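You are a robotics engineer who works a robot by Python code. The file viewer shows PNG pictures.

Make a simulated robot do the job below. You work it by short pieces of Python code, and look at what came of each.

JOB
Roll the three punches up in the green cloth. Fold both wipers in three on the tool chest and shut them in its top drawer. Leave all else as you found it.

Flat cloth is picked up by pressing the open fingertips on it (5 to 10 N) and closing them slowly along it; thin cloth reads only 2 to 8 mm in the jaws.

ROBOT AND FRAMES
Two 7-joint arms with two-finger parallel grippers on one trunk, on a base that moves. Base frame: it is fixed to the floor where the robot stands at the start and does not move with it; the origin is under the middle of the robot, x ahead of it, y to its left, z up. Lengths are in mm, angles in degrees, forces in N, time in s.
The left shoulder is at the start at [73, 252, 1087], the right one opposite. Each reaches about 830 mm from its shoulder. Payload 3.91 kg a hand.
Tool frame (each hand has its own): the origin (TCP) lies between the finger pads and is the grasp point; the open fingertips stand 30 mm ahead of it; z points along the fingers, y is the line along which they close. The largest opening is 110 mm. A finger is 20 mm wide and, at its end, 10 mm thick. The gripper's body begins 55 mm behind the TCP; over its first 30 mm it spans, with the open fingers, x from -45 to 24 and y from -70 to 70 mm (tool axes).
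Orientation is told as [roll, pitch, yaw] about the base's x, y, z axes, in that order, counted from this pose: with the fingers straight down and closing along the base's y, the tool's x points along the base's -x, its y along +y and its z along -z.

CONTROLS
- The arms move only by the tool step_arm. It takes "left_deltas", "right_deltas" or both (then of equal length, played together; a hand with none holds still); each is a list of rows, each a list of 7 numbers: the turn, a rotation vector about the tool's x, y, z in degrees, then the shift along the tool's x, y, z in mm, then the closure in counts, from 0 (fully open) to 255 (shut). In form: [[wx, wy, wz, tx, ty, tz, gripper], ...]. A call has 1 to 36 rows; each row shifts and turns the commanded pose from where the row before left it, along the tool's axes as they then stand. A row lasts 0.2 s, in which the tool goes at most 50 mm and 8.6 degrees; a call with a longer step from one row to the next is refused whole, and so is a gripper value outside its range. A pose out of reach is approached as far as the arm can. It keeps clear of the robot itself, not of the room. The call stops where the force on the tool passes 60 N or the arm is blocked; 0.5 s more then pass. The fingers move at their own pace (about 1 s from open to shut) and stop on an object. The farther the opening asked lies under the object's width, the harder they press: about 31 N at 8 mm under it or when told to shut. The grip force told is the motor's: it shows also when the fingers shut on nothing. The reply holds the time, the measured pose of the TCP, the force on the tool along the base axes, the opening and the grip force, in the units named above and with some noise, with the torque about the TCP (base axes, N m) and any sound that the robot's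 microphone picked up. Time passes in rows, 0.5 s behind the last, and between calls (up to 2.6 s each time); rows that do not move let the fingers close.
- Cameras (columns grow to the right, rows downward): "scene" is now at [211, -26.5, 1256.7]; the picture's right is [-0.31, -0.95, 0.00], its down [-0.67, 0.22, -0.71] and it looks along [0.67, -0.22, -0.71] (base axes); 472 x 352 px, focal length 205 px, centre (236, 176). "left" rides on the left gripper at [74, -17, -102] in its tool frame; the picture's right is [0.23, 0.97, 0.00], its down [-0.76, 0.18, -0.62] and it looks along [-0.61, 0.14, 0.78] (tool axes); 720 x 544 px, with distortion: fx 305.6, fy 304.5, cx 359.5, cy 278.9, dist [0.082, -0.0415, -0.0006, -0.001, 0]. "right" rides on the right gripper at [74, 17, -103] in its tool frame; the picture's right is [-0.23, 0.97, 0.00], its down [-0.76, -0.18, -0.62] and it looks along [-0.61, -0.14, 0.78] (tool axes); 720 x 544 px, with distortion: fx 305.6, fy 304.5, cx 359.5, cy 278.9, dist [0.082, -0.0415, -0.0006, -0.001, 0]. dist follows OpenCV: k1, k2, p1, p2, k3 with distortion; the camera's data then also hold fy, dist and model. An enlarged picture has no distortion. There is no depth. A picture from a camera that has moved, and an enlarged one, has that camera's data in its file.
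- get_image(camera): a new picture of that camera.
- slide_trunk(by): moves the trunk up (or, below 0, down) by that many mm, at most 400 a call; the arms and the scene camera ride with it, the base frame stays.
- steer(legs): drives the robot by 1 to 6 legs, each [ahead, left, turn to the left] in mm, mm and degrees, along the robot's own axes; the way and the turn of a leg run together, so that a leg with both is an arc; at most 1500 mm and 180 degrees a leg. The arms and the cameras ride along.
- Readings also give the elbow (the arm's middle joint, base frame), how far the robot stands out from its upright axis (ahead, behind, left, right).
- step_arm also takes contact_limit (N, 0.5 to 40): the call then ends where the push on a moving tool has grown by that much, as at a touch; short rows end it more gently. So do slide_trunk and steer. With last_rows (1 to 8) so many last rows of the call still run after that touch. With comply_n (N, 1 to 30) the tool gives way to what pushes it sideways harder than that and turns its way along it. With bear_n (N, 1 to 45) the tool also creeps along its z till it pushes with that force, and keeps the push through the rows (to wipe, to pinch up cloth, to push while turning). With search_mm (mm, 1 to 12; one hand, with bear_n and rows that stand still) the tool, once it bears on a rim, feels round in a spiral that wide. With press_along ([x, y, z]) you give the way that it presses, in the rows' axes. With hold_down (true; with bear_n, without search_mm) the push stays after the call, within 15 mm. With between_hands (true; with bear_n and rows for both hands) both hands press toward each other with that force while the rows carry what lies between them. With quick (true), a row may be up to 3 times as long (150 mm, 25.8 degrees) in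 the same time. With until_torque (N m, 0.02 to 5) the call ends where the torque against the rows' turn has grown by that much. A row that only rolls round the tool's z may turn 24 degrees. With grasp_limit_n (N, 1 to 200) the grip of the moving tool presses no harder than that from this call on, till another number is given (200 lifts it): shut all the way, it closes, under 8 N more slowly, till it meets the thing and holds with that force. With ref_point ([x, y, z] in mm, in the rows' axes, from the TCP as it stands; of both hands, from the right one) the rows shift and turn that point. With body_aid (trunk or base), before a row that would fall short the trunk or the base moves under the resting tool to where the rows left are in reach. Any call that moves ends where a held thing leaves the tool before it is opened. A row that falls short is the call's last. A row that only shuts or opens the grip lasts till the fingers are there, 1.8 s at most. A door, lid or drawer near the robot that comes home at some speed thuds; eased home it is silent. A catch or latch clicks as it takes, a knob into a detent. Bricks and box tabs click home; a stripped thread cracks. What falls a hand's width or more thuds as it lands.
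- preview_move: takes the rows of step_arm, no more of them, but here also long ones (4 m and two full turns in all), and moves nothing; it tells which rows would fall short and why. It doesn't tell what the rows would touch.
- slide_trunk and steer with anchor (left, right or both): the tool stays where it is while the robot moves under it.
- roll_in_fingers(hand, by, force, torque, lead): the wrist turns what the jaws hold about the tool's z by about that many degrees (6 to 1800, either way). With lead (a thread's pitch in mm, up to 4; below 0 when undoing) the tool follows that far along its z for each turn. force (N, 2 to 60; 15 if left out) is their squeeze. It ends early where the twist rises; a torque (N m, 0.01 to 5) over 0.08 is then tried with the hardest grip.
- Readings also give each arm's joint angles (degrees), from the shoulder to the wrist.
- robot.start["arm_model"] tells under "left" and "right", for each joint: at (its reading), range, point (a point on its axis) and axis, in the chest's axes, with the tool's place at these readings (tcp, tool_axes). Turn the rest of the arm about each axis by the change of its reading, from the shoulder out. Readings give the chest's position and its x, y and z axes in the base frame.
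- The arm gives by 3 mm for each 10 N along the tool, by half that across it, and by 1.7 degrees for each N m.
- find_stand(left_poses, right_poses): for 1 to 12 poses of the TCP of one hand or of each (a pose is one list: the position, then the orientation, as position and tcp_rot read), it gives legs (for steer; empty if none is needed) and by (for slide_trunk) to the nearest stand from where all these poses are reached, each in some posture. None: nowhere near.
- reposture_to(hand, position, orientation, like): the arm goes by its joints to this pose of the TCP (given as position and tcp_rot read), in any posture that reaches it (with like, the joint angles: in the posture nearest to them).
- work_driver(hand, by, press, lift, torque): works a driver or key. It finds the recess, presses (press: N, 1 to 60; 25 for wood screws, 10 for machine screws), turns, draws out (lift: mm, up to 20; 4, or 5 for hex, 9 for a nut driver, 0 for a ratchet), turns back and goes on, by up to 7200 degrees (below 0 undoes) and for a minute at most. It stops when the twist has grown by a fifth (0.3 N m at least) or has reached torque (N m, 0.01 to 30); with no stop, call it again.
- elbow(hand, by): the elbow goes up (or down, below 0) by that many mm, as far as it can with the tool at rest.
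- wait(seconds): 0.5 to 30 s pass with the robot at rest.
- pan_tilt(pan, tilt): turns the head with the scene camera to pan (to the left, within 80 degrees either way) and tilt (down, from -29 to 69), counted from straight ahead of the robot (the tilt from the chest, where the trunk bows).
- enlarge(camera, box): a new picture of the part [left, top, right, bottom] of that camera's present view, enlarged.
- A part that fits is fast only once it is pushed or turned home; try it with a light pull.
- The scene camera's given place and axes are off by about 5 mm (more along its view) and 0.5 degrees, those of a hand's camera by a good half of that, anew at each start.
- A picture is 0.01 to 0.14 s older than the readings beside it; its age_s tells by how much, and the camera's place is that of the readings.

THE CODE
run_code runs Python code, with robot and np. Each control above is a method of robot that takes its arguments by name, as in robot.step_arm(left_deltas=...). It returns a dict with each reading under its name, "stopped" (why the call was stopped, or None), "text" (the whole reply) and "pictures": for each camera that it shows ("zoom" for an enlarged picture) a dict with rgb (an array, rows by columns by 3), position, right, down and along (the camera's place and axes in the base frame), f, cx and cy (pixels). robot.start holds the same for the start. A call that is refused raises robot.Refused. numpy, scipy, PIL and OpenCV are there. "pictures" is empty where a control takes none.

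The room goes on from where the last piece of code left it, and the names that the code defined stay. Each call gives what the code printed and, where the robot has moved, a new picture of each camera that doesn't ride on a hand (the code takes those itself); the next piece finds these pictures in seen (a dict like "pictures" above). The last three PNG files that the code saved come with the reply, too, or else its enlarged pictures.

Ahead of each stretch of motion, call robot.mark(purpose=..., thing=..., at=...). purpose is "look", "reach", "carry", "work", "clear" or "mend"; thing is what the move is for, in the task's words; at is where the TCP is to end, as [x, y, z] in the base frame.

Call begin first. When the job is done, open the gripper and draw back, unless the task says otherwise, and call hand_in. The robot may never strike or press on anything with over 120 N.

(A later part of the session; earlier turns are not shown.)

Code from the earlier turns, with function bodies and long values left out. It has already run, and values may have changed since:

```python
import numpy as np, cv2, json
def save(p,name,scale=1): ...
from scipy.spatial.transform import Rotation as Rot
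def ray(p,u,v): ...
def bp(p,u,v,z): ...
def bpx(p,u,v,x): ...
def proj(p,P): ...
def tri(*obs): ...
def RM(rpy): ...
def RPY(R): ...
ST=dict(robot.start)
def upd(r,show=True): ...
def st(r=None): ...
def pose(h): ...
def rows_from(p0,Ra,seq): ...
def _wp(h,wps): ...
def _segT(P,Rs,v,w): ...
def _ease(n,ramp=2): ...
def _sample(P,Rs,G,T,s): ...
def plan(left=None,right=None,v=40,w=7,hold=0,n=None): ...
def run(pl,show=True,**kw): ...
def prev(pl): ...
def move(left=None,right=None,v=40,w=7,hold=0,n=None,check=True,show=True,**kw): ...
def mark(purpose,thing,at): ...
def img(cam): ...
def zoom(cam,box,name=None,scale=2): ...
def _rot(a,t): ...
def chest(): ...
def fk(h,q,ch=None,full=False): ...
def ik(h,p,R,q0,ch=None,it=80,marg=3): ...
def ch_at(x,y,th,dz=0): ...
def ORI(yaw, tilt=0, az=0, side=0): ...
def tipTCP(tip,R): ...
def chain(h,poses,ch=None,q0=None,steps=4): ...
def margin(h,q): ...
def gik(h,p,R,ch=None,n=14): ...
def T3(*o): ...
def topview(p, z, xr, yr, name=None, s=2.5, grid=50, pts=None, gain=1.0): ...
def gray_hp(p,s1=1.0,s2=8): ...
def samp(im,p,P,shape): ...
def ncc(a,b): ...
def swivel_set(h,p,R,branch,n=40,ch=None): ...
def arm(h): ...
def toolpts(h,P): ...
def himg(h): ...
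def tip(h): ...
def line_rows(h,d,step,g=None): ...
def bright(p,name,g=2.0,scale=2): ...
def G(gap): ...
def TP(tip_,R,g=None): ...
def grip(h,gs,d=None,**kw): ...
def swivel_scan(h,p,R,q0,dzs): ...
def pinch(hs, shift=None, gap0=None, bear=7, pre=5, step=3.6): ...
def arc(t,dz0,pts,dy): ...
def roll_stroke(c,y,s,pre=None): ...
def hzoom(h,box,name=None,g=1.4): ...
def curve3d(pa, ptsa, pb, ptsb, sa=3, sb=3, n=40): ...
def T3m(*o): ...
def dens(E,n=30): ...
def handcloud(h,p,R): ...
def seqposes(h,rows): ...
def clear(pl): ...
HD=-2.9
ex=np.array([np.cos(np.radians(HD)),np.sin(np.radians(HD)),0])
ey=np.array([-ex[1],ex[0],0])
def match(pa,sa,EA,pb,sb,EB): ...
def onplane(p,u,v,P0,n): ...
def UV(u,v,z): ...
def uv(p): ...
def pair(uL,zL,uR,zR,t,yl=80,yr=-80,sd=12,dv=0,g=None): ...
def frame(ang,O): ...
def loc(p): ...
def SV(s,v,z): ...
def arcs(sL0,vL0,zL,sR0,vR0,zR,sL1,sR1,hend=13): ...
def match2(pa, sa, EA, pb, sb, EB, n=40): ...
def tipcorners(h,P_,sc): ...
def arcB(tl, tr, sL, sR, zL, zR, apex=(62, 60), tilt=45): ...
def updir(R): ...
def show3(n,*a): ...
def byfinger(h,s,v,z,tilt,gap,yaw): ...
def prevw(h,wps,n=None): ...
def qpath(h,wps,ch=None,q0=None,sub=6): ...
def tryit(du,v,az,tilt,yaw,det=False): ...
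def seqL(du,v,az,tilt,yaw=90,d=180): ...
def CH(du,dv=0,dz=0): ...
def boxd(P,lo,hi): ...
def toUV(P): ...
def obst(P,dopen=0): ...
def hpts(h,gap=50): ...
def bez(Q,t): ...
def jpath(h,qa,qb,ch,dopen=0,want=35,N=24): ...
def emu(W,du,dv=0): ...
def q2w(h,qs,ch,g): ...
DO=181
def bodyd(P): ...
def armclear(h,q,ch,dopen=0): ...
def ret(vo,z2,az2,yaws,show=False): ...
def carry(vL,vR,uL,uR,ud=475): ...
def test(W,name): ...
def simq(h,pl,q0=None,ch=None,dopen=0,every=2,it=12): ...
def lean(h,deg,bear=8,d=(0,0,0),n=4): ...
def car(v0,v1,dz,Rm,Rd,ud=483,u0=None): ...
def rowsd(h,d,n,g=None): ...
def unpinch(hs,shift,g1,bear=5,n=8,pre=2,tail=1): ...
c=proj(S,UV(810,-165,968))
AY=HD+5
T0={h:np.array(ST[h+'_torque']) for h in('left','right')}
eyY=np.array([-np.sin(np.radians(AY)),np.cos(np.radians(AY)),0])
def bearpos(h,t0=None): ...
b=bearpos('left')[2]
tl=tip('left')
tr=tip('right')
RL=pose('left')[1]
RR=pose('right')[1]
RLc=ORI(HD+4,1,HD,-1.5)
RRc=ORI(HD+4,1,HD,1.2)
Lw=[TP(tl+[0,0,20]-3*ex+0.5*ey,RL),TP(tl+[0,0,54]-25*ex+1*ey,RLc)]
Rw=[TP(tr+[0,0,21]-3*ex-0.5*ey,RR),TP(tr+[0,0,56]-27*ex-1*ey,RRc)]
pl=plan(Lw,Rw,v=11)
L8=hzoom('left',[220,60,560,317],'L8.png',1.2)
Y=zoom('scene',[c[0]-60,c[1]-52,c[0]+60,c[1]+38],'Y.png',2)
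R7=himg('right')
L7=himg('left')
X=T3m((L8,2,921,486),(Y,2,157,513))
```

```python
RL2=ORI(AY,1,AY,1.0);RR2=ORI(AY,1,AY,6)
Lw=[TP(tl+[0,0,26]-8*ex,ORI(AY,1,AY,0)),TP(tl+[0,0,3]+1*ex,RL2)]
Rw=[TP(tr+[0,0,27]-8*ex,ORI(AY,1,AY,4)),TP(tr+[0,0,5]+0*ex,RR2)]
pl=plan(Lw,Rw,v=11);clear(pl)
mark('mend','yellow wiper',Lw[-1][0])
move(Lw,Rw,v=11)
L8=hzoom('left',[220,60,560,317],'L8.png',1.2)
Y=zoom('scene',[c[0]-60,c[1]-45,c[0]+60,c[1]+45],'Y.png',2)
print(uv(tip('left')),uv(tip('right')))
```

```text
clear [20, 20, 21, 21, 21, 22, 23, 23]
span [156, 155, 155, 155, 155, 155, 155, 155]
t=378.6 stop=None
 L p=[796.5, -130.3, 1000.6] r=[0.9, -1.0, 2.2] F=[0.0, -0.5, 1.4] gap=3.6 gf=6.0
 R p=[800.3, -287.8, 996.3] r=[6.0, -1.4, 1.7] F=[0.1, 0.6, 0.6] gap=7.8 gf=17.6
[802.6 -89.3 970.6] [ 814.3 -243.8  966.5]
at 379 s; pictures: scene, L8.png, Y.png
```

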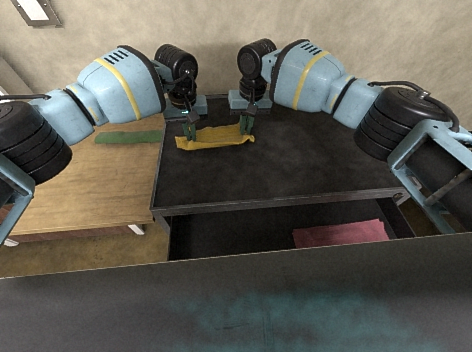

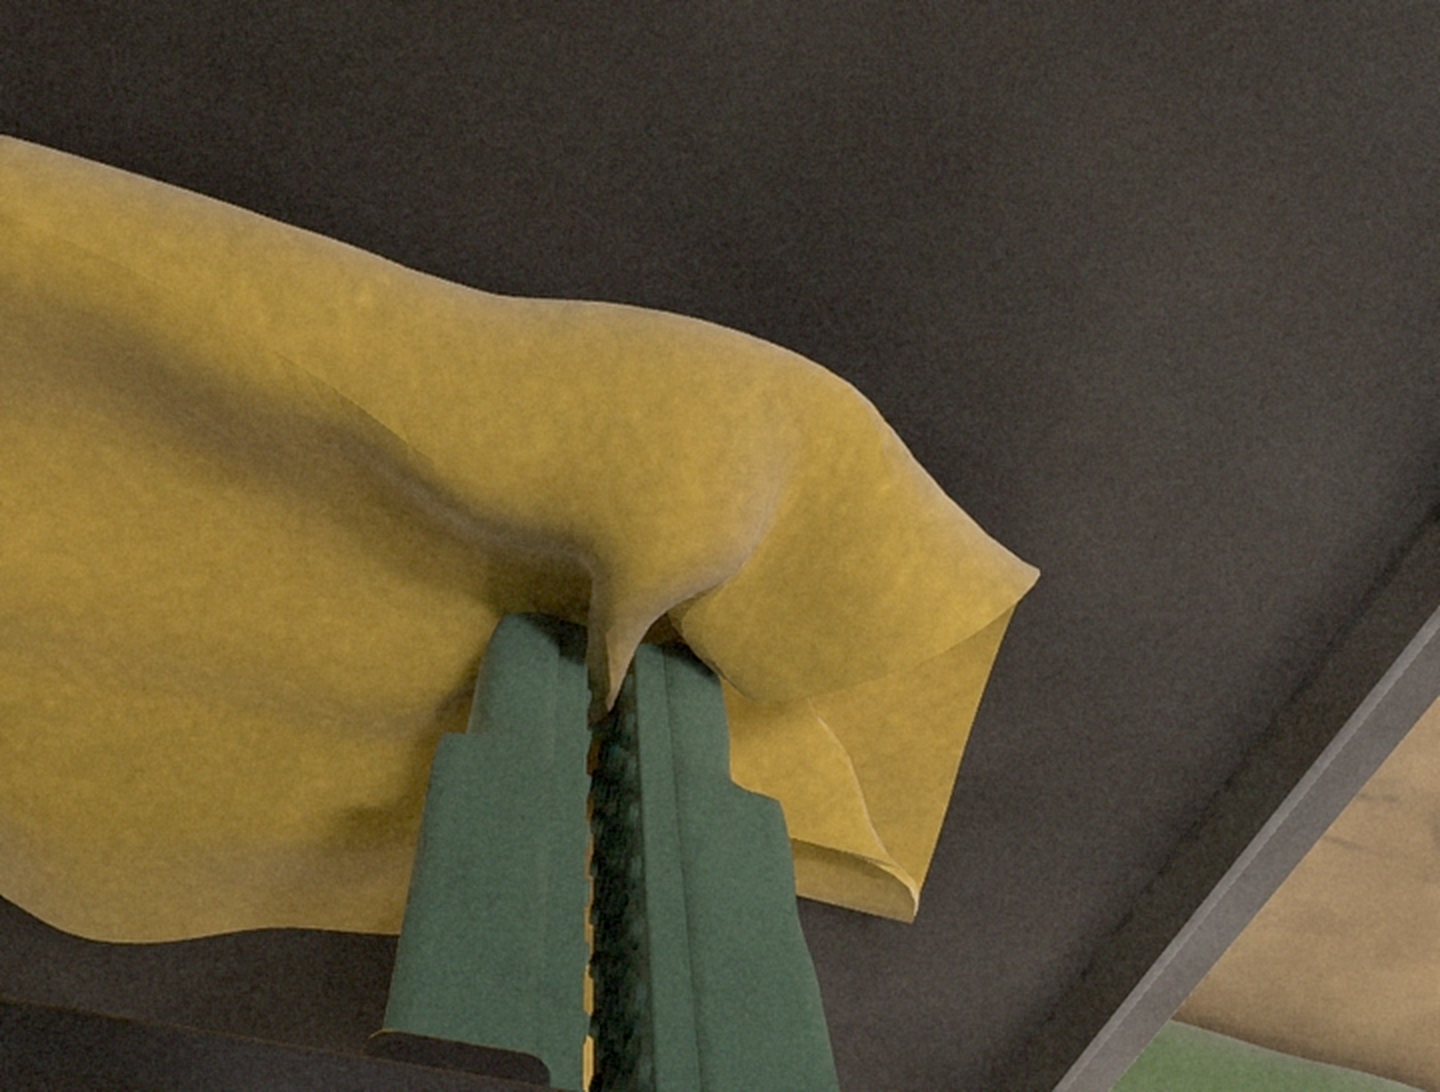

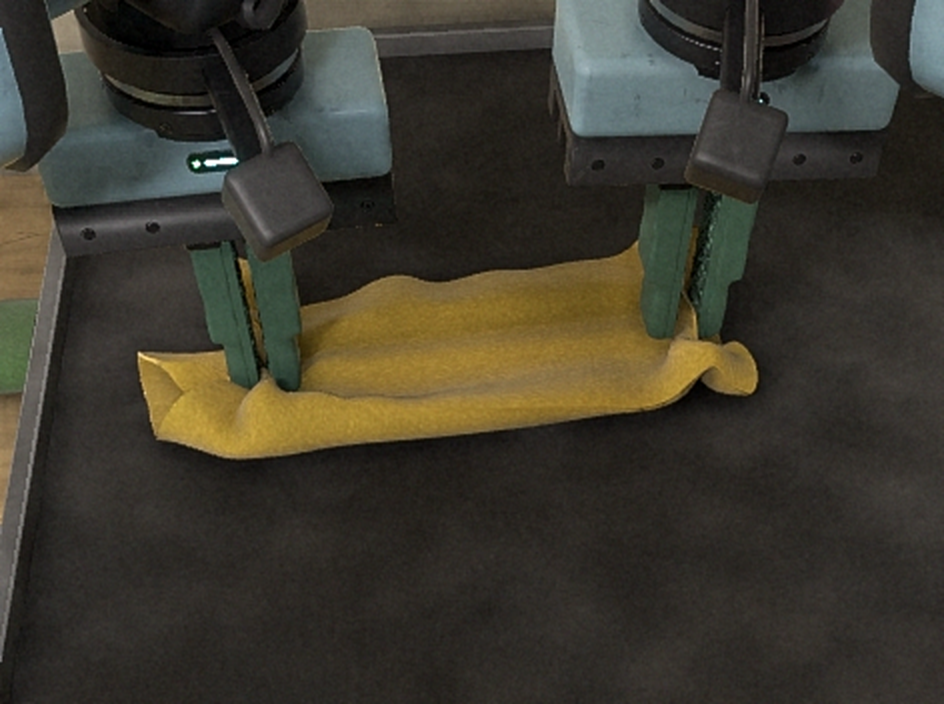

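```python
for n,(u,v),z in [('near',(1038,573),967),('far',(912,920),969),('near2',(640,300),972),('near3',(100,160),972),('hem',(300,928),974)]:
    print('L',n,uv(bp(L8,u/2,v/2,z)))
r=unpinch(['left'],{'left':17*eyY},42,bear=6,tail=2)
print(uv(tip('left')),bearpos('left'))
L8=hzoom('left',[200,40,600,342],'L8.png',1.2)
Y=zoom('scene',[c[0]-60,c[1]-45,c[0]+60,c[1]+45],'Y.png',2)
```

```text
L near [773.4 -47.1 967. ]
L far [820.6 -38.7 969. ]
L near2 [759.6 -98.4 972. ]
L near3 [ 763.4 -146.4  972. ]
L hem [ 841.9 -114.6  974. ]
t=381.2 stop=None
 L p=[796.4, -114.3, 998.4] r=[0.8, -0.9, 1.8] F=[-0.3, -2.5, 6.2] gap=40.8 gf=0.1
 R p=[799.9, -287.8, 996.3] r=[6.0, -1.4, 1.8] F=[-0.1, 1.5, 0.3] gap=7.5 gf=16.8
[801.6 -73.4 968.4] (array([-0.3, -2.5,  6.2]), array([ 0.  , -0.06,  0.  ]), 12.6)
at 381 s; pictures: scene, L8.png, Y.png
```

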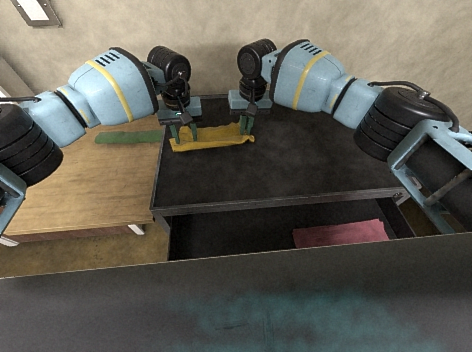

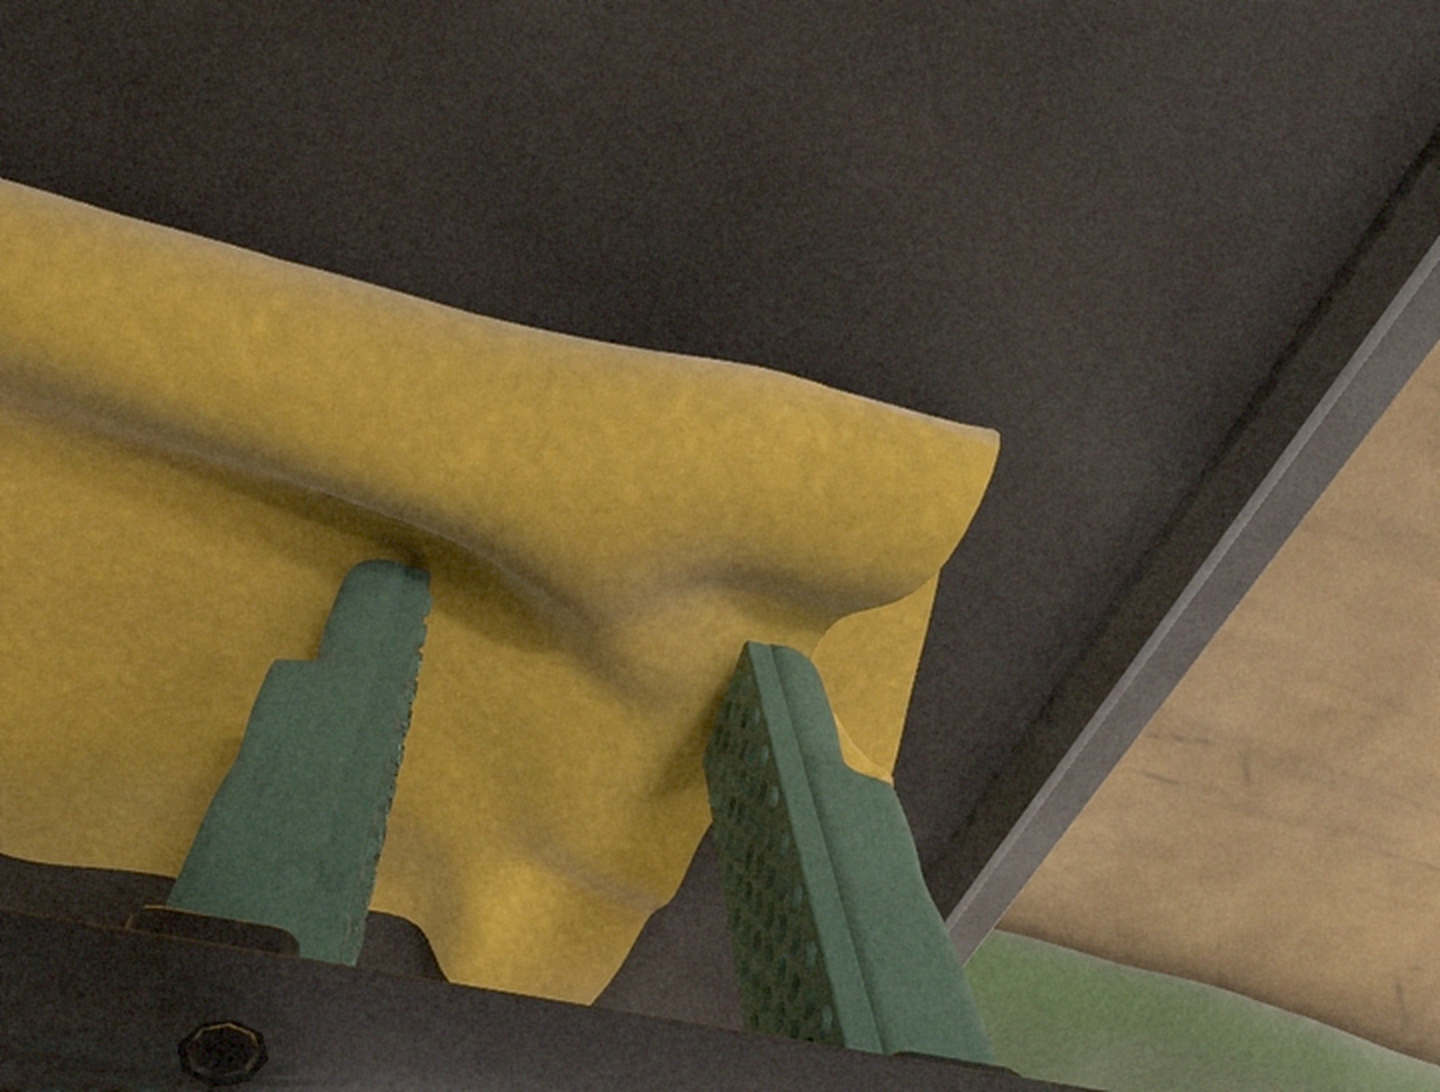

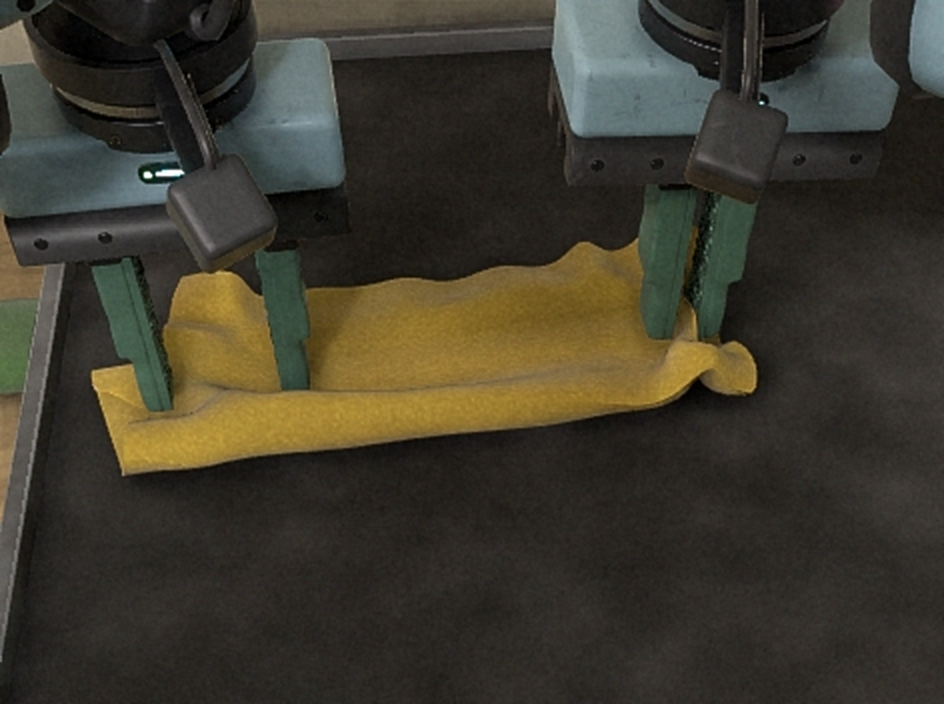

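```python
t0=tip('left')
Rs=ORI(AY+180,48,AY-90)
Lw=[TP(t0+[0,0,32],ORI(AY+8,3,AY-90),G(41)),TP(UV(822,-35,1022),ORI(AY+90,28,AY-90),G(34)),TP(UV(842,-8,1012),Rs,G(28))]
pl=plan(Lw,None,v=30,w=8.2);clear(pl);print(prev(pl))
print([int(obst(hpts('left',34)@R_.T+p_,DO).min()) for p_,R_ in seqposes('left',pl['left_deltas'])])
mark('mend','yellow wiper',Lw[-1][0])
move(Lw,None,v=30,w=8.2)
L8=hzoom('left',[200,40,600,342],'L8.png',1.3)
Y=zoom('scene',[c[0]-60,c[1]-45,c[0]+60,c[1]+45],'Y.png',2)
```

```text
clear [40, 44, 49, 55, 64, 75, 86, 93, 102, 111, 121, 132, 141, 143, 144, 146, 147, 149, 151, 154, 156, 159, 163, 165, 166]
span [171, 174, 176, 179, 183, 187, 192, 197, 201, 206, 210, 214, 217, 220, 223, 226, 228, 230, 233, 235, 237, 238, 240, 241, 242]
every row is in reach
[4, 22, 26, 28, 30, 32, 34, 36, 37, 38, 40, 41, 41, 38, 36, 33, 30, 28, 25, 23, 21, 19, 17, 15, 15]
t=386.7 stop=None
 L p=[839.4, -26.5, 1030.4] r=[47.8, 0.0, -177.6] F=[-0.4, 0.7, 0.1] gap=29.1 gf=0.3
 R p=[800.7, -288.1, 996.7] r=[5.9, -1.4, 1.7] F=[0.0, -0.1, 0.6] gap=7.5 gf=17.2
at 387 s; pictures: scene, L8.png, Y.png
```

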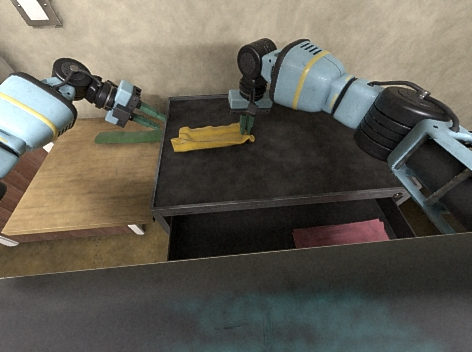

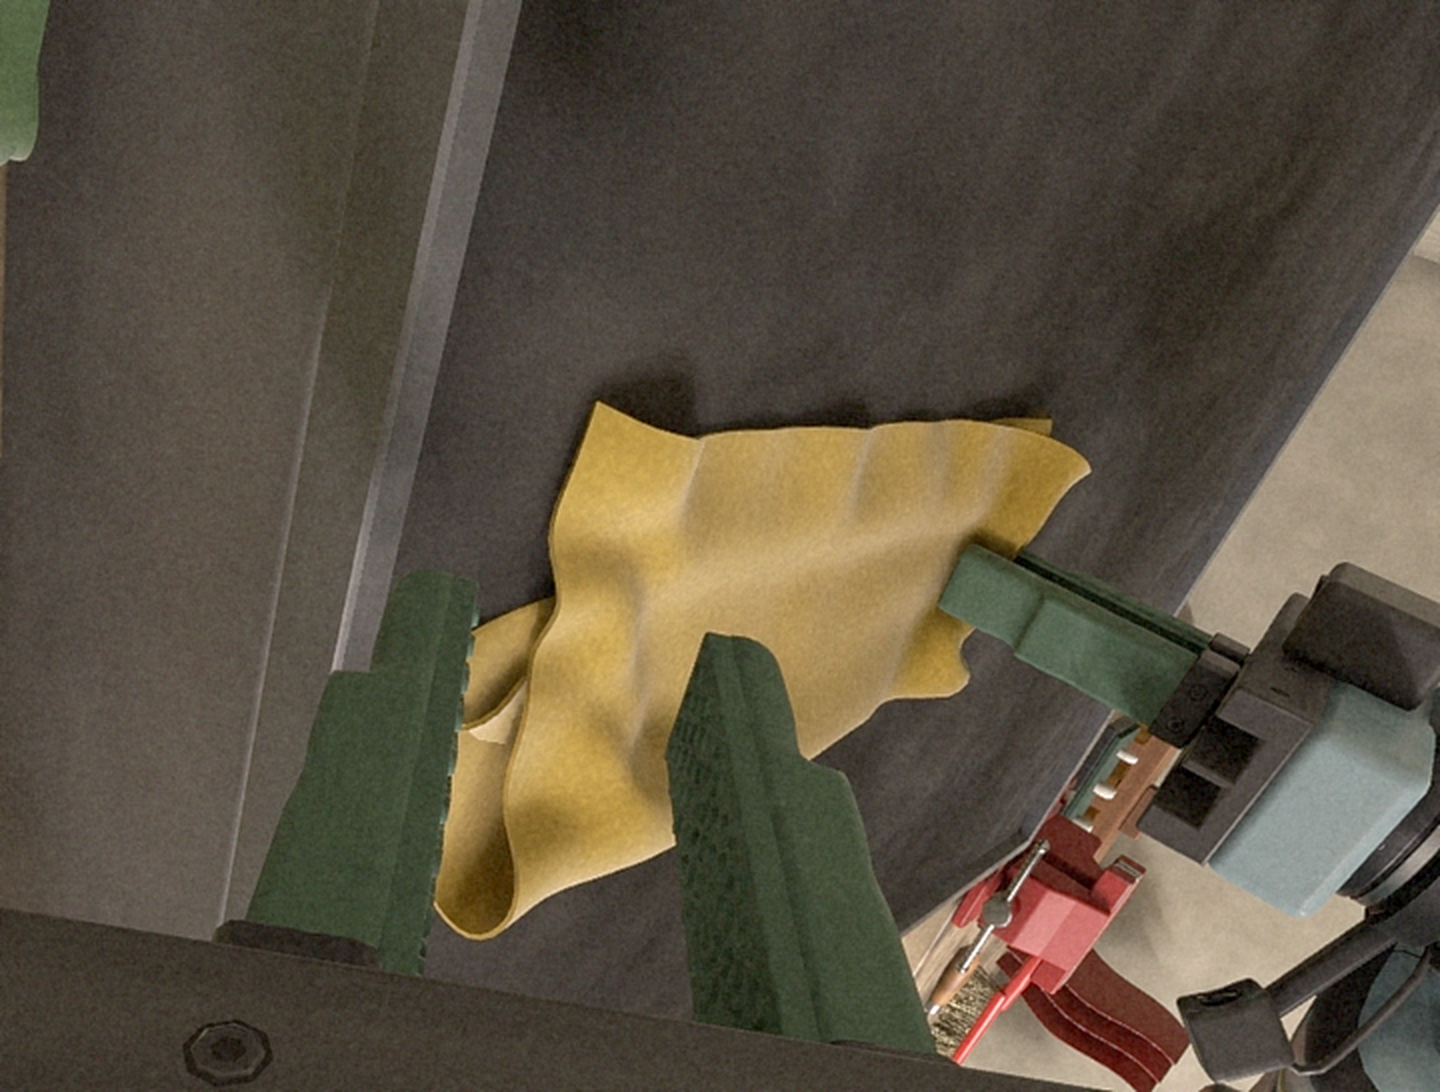

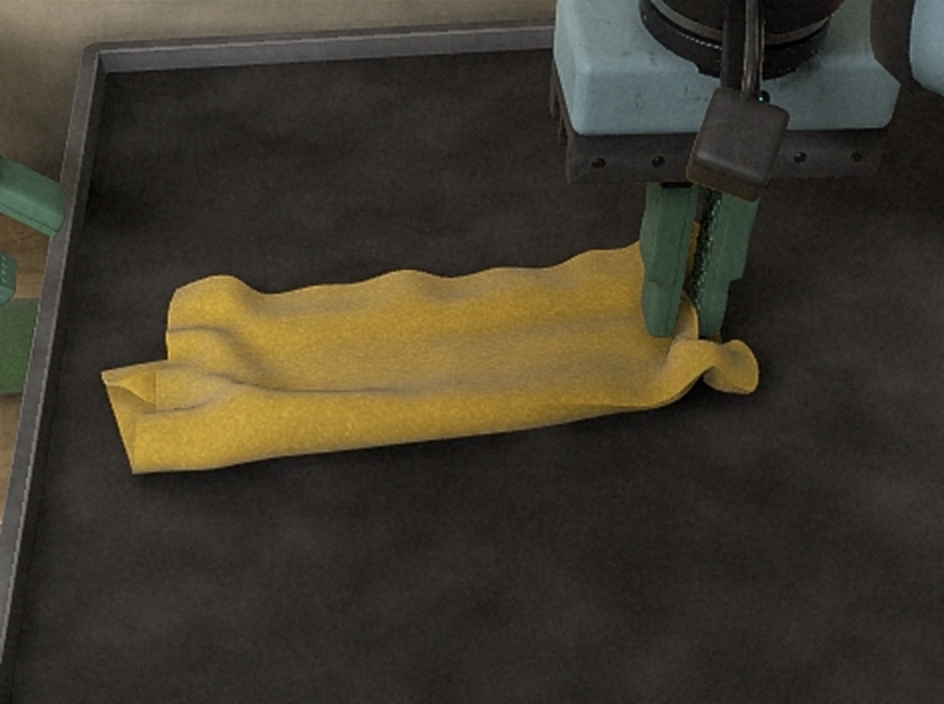

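```python
L9=hzoom('left',[290,130,470,320-54],'L9.png',1.4) if False else hzoom('left',[260,130,500,311],'L9.png',1.4)
Y2=zoom('scene',[165,120,215,157],'Y2.png',2)
for n,a,b in [('hem corner',(598,402),(174,291)),('near apex',(470,938),(134,472)),('inner arch',(478,722),(110,384))]:
    X=T3m((L8,2,*a),(Y,2,*b));print(n,uv(X[0]),X[1])
print('F',uv(bp(Y,102/2,373/2,970)),'F2',uv(bp(L8,550/2,598/2,970)),uv(bp(L8,480/2,626/2,970)))
print('hem',[uv(bp(L8,a/2,b/2,967)).tolist() for a,b in [(700,438),(800,427),(870,428),(950,420)]])
print('right far',uv(bp(L8,1052/2,420/2,968)))
print('near',[uv(bp(Y,a/2,b/2,970)).tolist() for a,b in [(134,472),(300,455),(500,434),(660,406)]])
```

```text
hem corner [862.7 -44.9 968. ] [4.3, 4.3]
near apex [752.5 -41.8 977.3] [5.5, 5.5]
inner arch [806.2 -27.7 973.2] [6.9, 6.9]
F [809.1 -18.9 970. ] F2 [829.6 -50.7 970. ] [826.2 -33.4 970. ]
hem [[858.0, -87.0, 967.0], [860.5, -125.1, 967.0], [860.5, -159.7, 967.0], [863.1, -206.1, 967.0]]
right far [ 864.5 -286.   968. ]
near [[754.7, -35.8, 970.0], [757.7, -97.3, 970.0], [761.7, -172.7, 970.0], [770.9, -234.9, 970.0]]
at 387 s; pictures: L9.png, Y2.png
```

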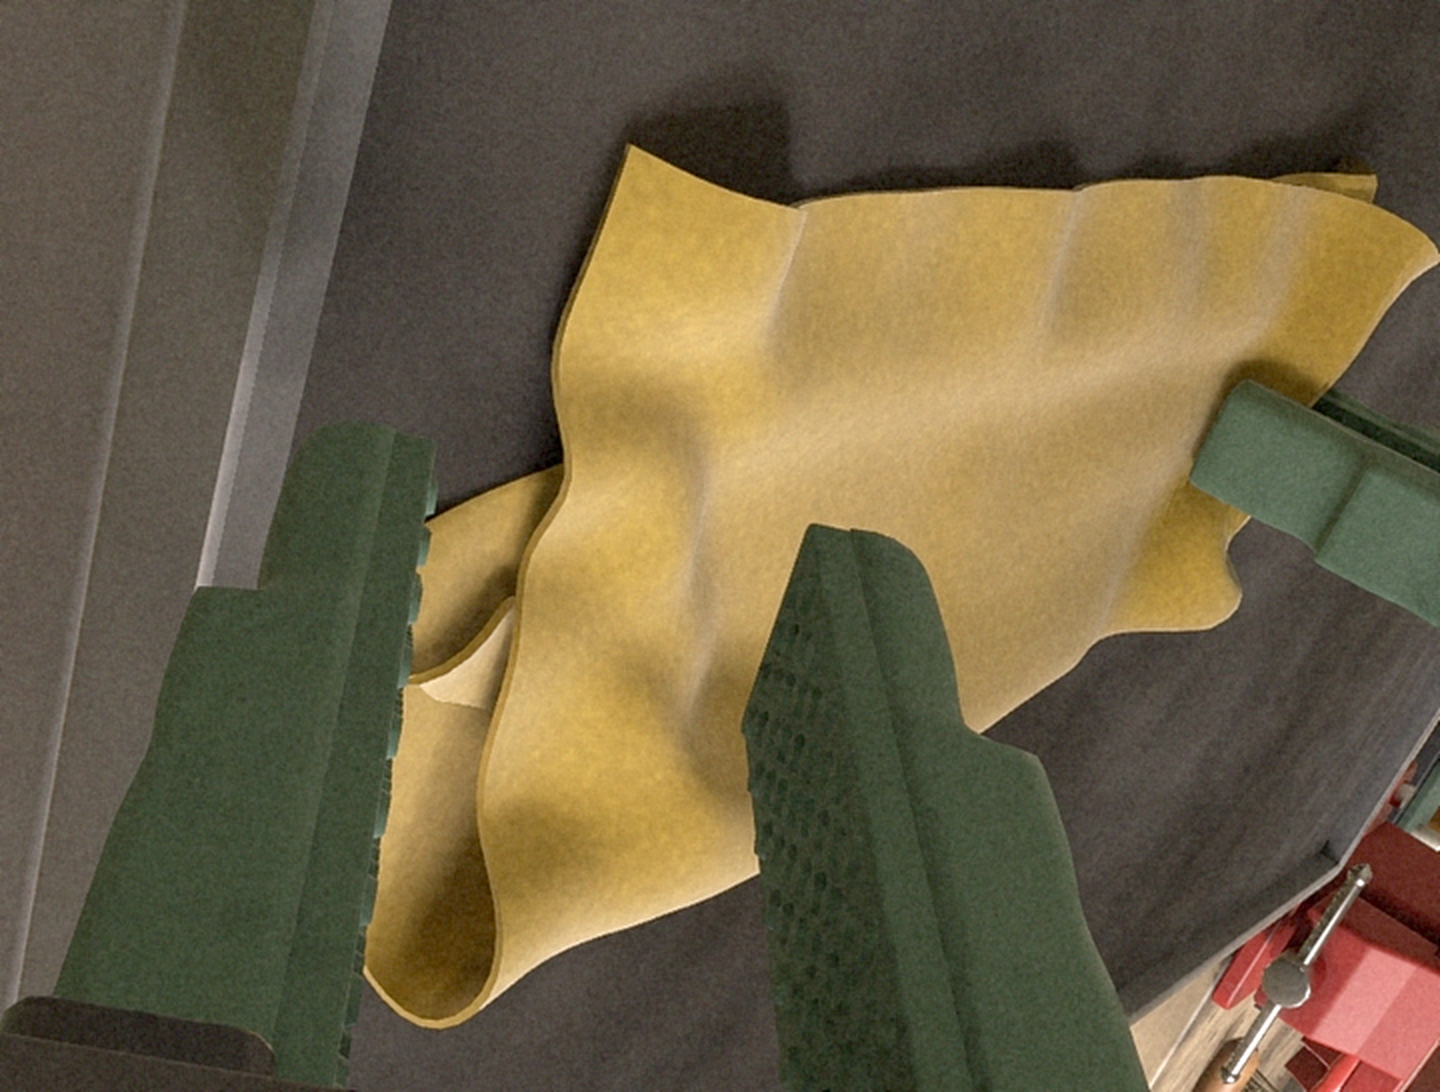

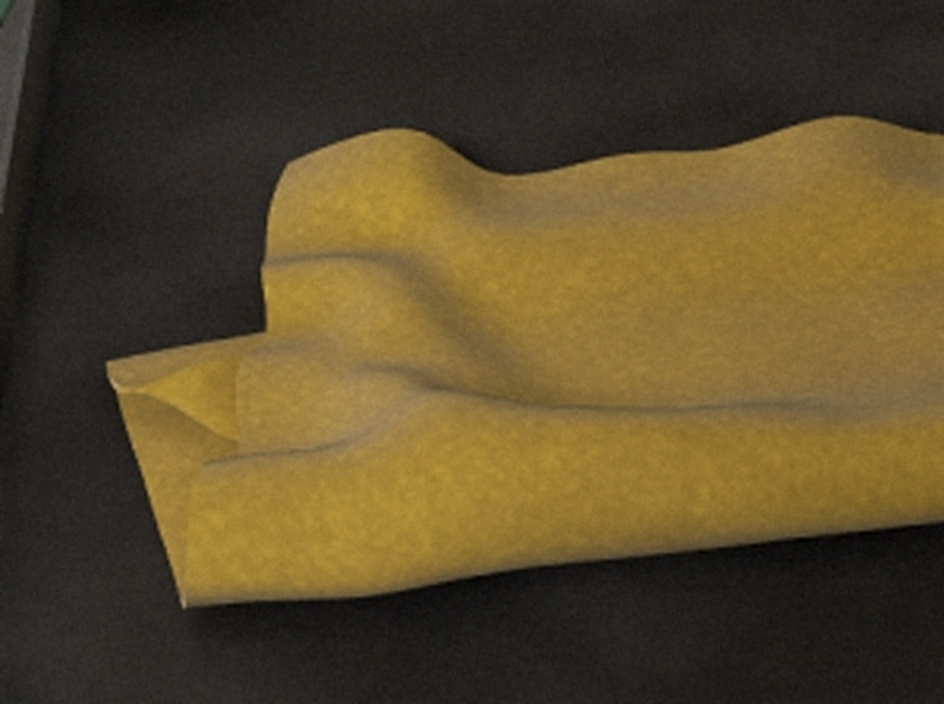

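```python
Rv=ORI(AY+180-3,0,AY,0.6)
tP=UV(851,-70,967)
Lw=[TP(UV(850,-55,1003),ORI(AY+178,18,AY-90),G(33)),TP(tP+[0,0,18],Rv,G(33)),TP(tP,Rv,G(33))]
pl=plan(Lw,None,v=20,w=8);clear(pl);print(prev(pl))
mark('mend','yellow wiper',Lw[-1][0])
move(Lw,None,v=20,w=8)
L8=hzoom('left',[220,60,560,317],'L8.png',1.3)
print(uv(tip('left')))
```

```text
clear [163, 152, 134, 107, 83, 59, 41, 39, 39]
span [238, 228, 214, 203, 193, 183, 179, 178, 178]
every row is in reach
t=388.8 stop=None
 L p=[846.6, -113.7, 997.0] r=[-0.6, -0.1, 179.3] F=[-0.4, 0.5, 0.1] gap=32.0 gf=0.0
 R p=[800.7, -288.1, 996.7] r=[5.9, -1.4, 1.7] F=[0.1, 0.1, 0.5] gap=7.5 gf=17.3
[851.2 -70.4 967. ]
at 389 s; pictures: scene, L8.png
```

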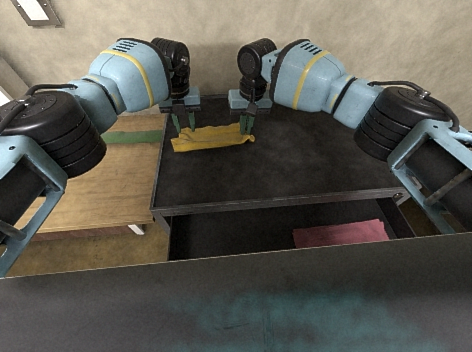

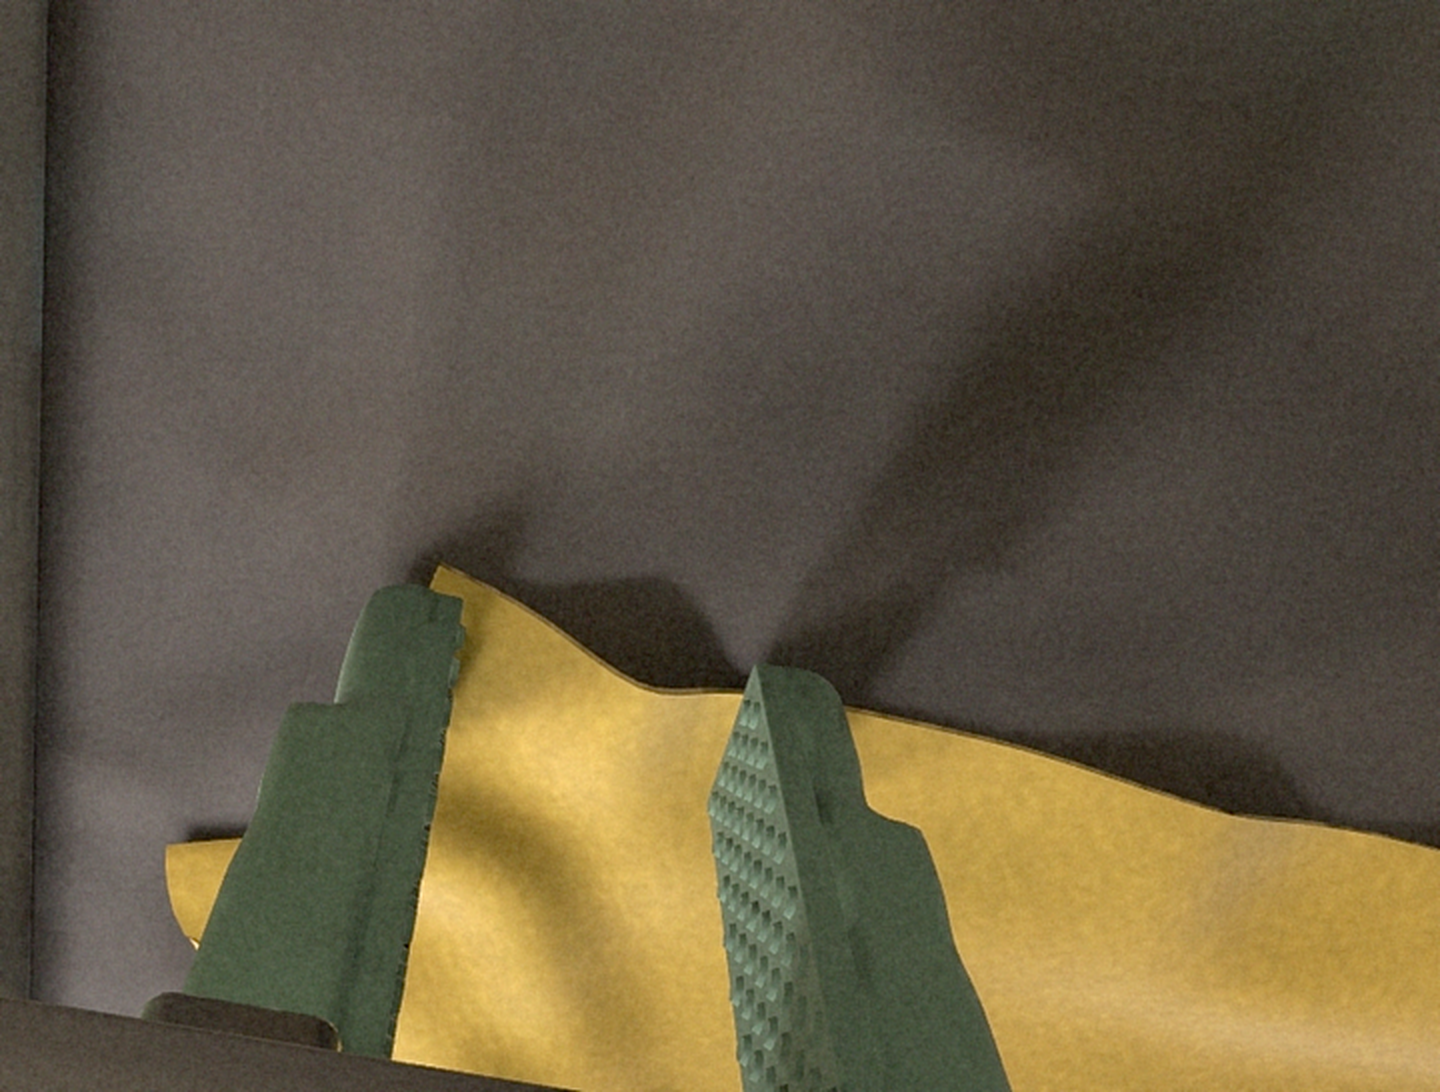

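```python
run({'left_deltas':rowsd('left',-3*ey-1*ex,1)},show=False)
pinch(['left'],shift={'left':-13*ey},pre=3,bear=8,step=3.0)
print(uv(tip('left')))
L8=hzoom('left',[220,60,560,317],'L8.png',1.3)
```

```text
t=392.4 stop=None
 L p=[844.9, -128.9, 996.1] r=[-0.6, -0.1, 179.3] F=[-0.5, 1.8, 7.6] gap=2.6 gf=8.9
 R p=[799.9, -287.8, 996.8] r=[5.9, -1.4, 1.7] F=[0.2, 0.0, 0.4] gap=7.5 gf=16.8
[850.3 -85.7 966.1]
at 392 s; pictures: scene, L8.png
```

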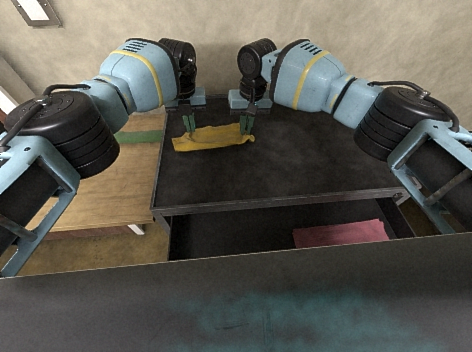

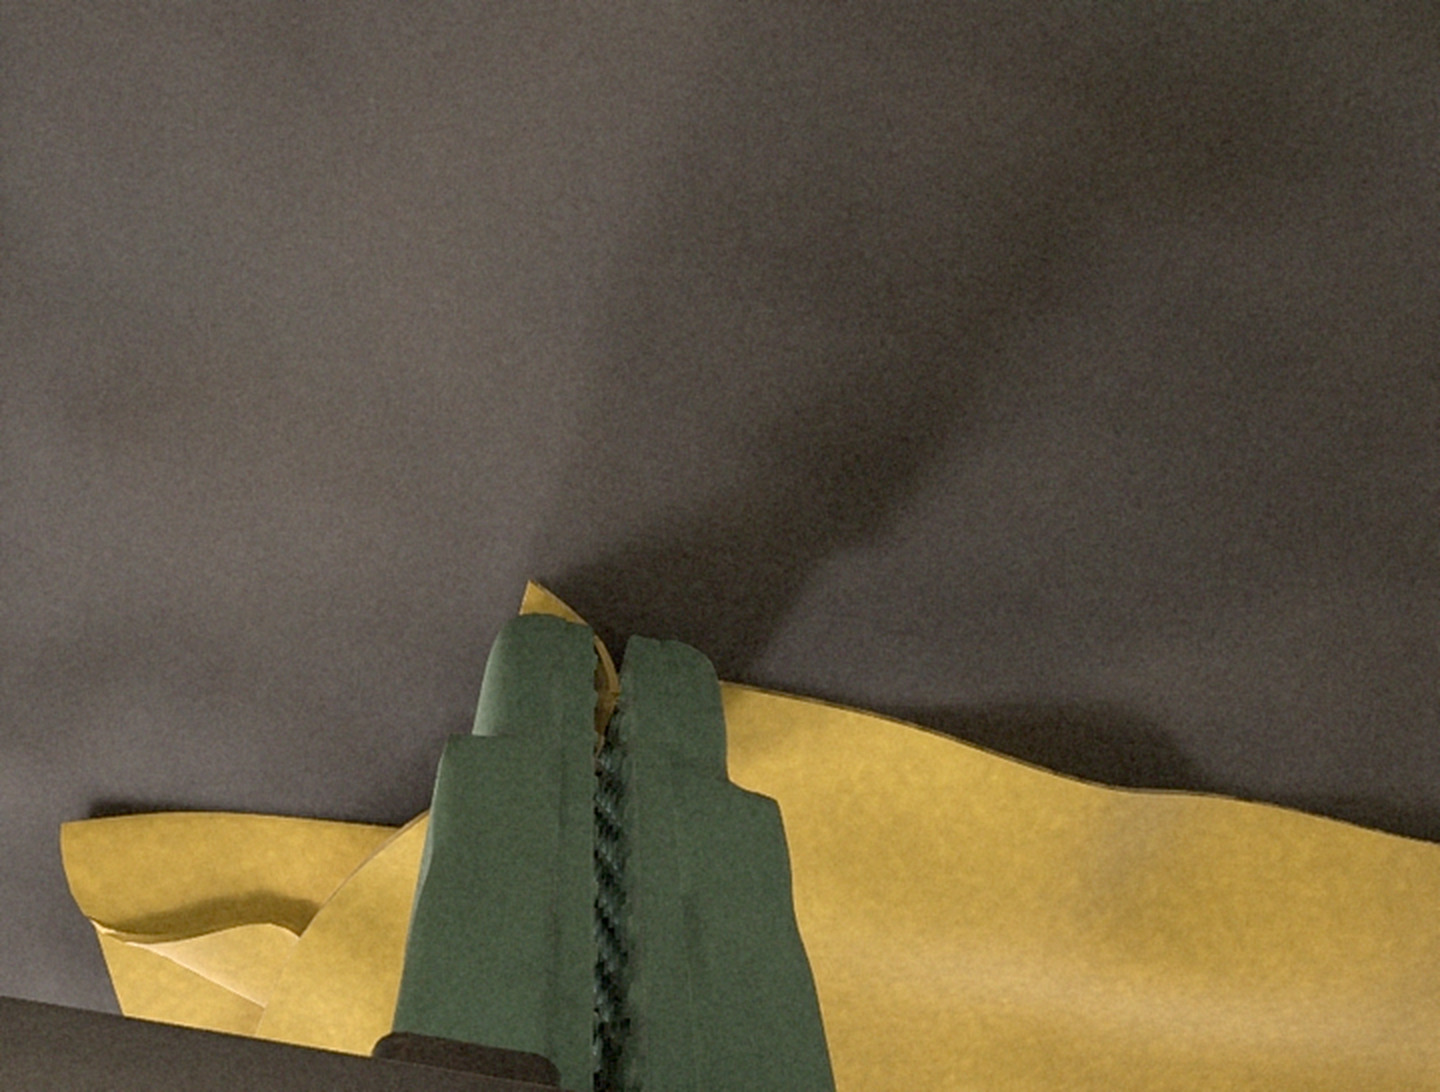

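```python
p,R=pose('right');w=R.T@ex*(-5.5)
R1=R@Rot.from_rotvec(w,degrees=True).as_matrix();d=R1.T@(-15*eyY)
rows=[[*map(float,w/2),0,0,1.2,255.]]*2+[[0,0,0,0,0,0,255.]]
n=8
for i in range(n): rows.append([0,0,0,*map(float,d/n),float(G(max(14,7.5+(41-7.5)*(i+1)/n))) if i else 255.])
rows+=[[0,0,0,0,0,0,float(G(41))]]
mark('mend','yellow wiper',p-15*eyY)
r=run({'right_deltas':rows},bear_n=5,ref_point=[0,0,30])
print(uv(tip('right')))
R8=hzoom('right',[160,60,500,317],'R8.png',1.2)
Y=zoom('scene',[c[0]-60,c[1]-45,c[0]+60,c[1]+45],'Y.png',2)
```

```text
t=395.0 stop=None
 L p=[844.8, -129.1, 996.1] r=[-0.5, 0.0, 179.3] F=[0.5, 1.3, 7.4] gap=2.6 gf=8.8
 R p=[800.9, -299.1, 992.0] r=[0.5, -1.0, 1.8] F=[0.1, 1.4, 5.5] gap=40.8 gf=0.1
[ 815.5 -257.9  962. ]
at 395 s; pictures: scene, R8.png, Y.png
```

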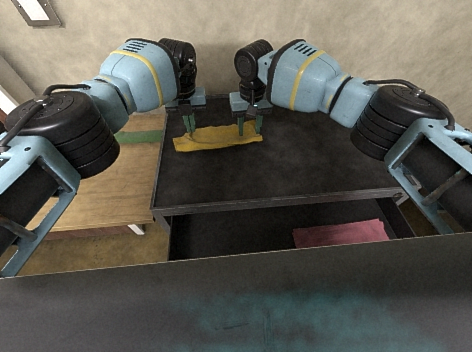

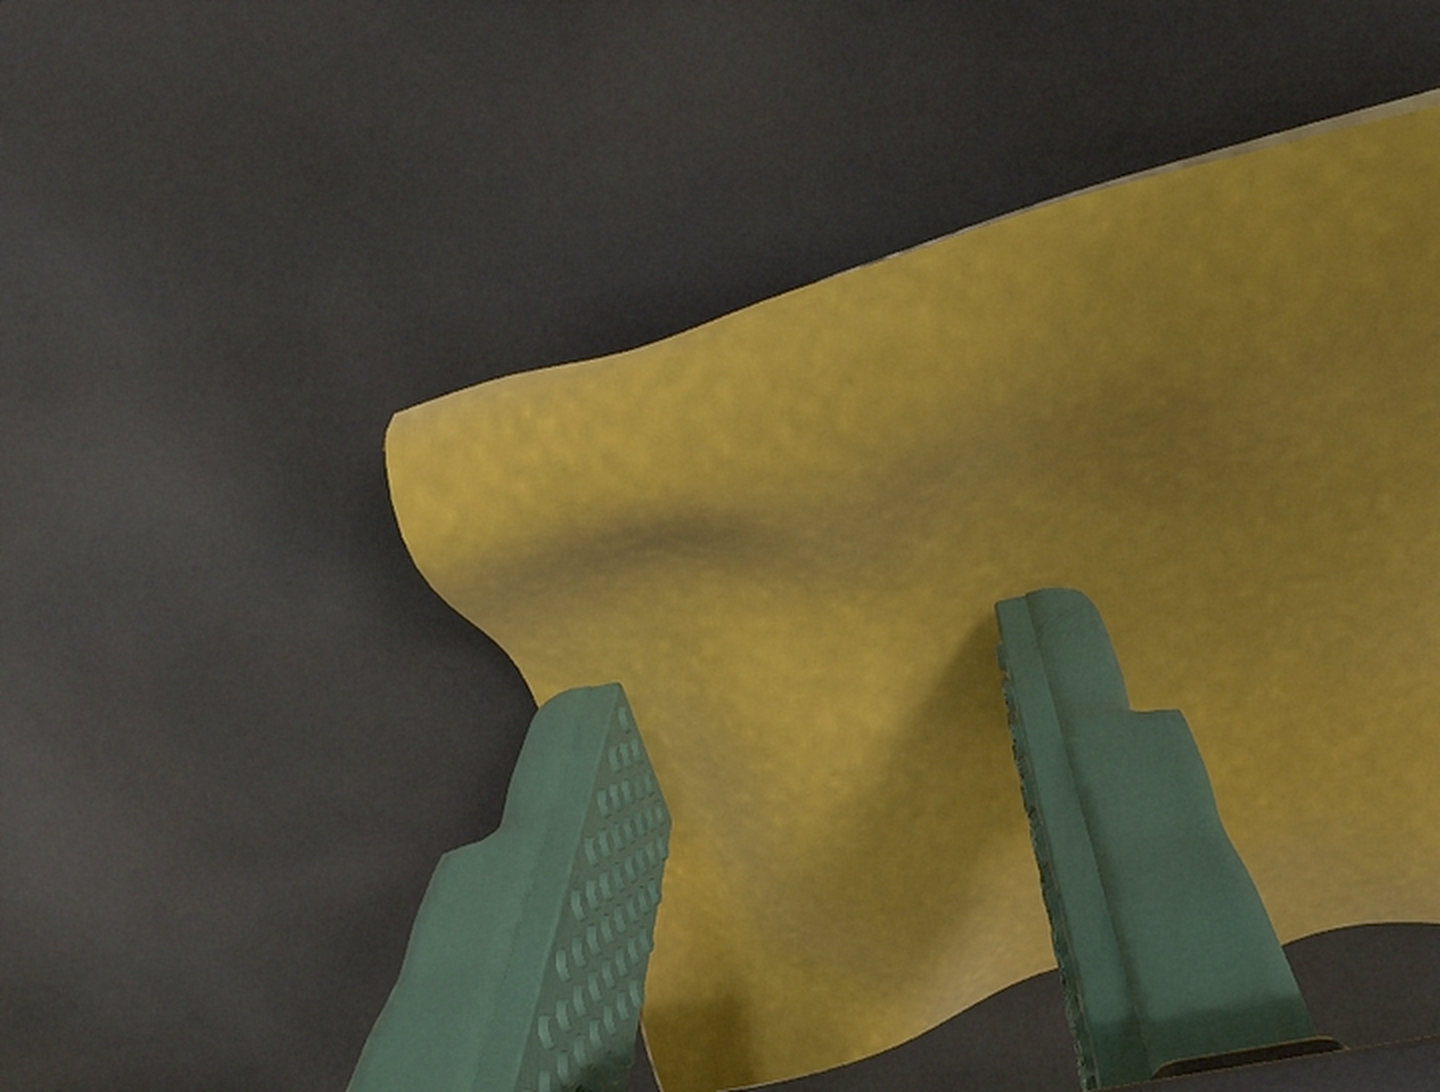

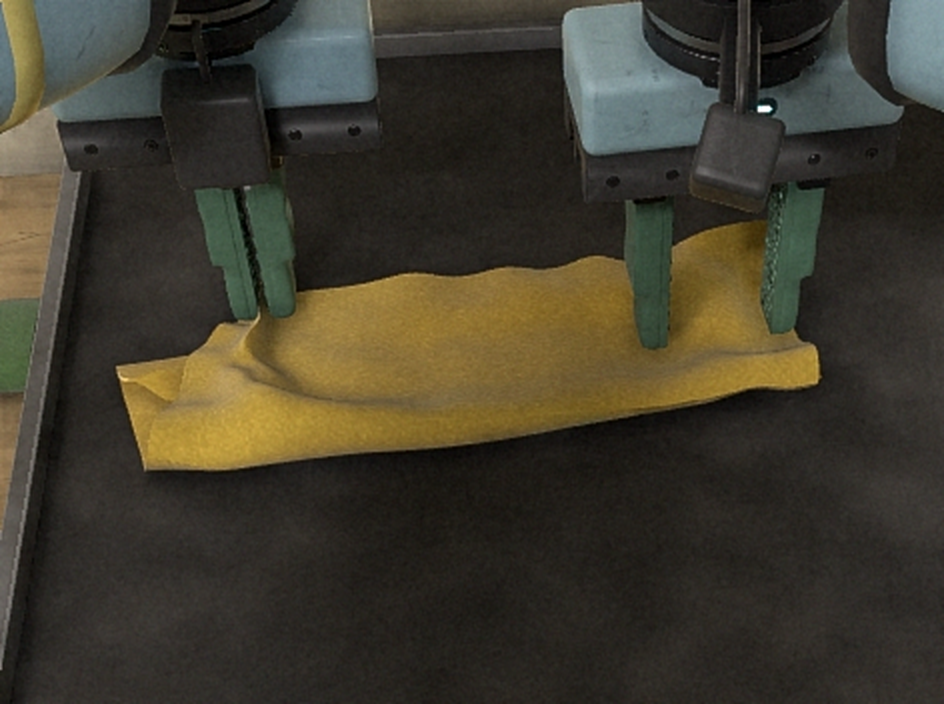

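```python
t0=tip('right')
Rs=ORI(AY,52,AY+90)
Rw=[TP(t0+[0,0,32]-4*ey,ORI(AY,4,AY+90),G(41)),TP(UV(835,-300,1012),ORI(AY,32,AY+90),G(30)),TP(UV(848,-318,998),Rs,G(24))]
pl=plan(None,Rw,v=26,w=8.2);print(prev(pl))
print([int(obst(hpts('right',24)@R_.T+p_,DO).min()) for p_,R_ in seqposes('right',pl['right_deltas'])])
mark('mend','yellow wiper',Rw[-1][0])
move(None,Rw,v=26,w=8.2)
R8=hzoom('right',[160,60,500,317],'R8.png',1.3)
Y2=zoom('scene',[232,100,292,145],'Y2.png',2)
```

```text
every row is in reach
[-4, 12, 19, 21, 23, 23, 20, 13, 6, 2]
t=397.5 stop=None
 L p=[845.0, -129.4, 996.0] r=[-0.5, -0.1, 179.2] F=[-0.2, 1.6, 7.9] gap=2.6 gf=9.4
 R p=[831.7, -384.7, 1014.1] r=[51.9, 0.2, 2.3] F=[-0.1, -0.1, -0.4] gap=25.0 gf=0.0
at 397 s; pictures: scene, R8.png, Y2.png
```

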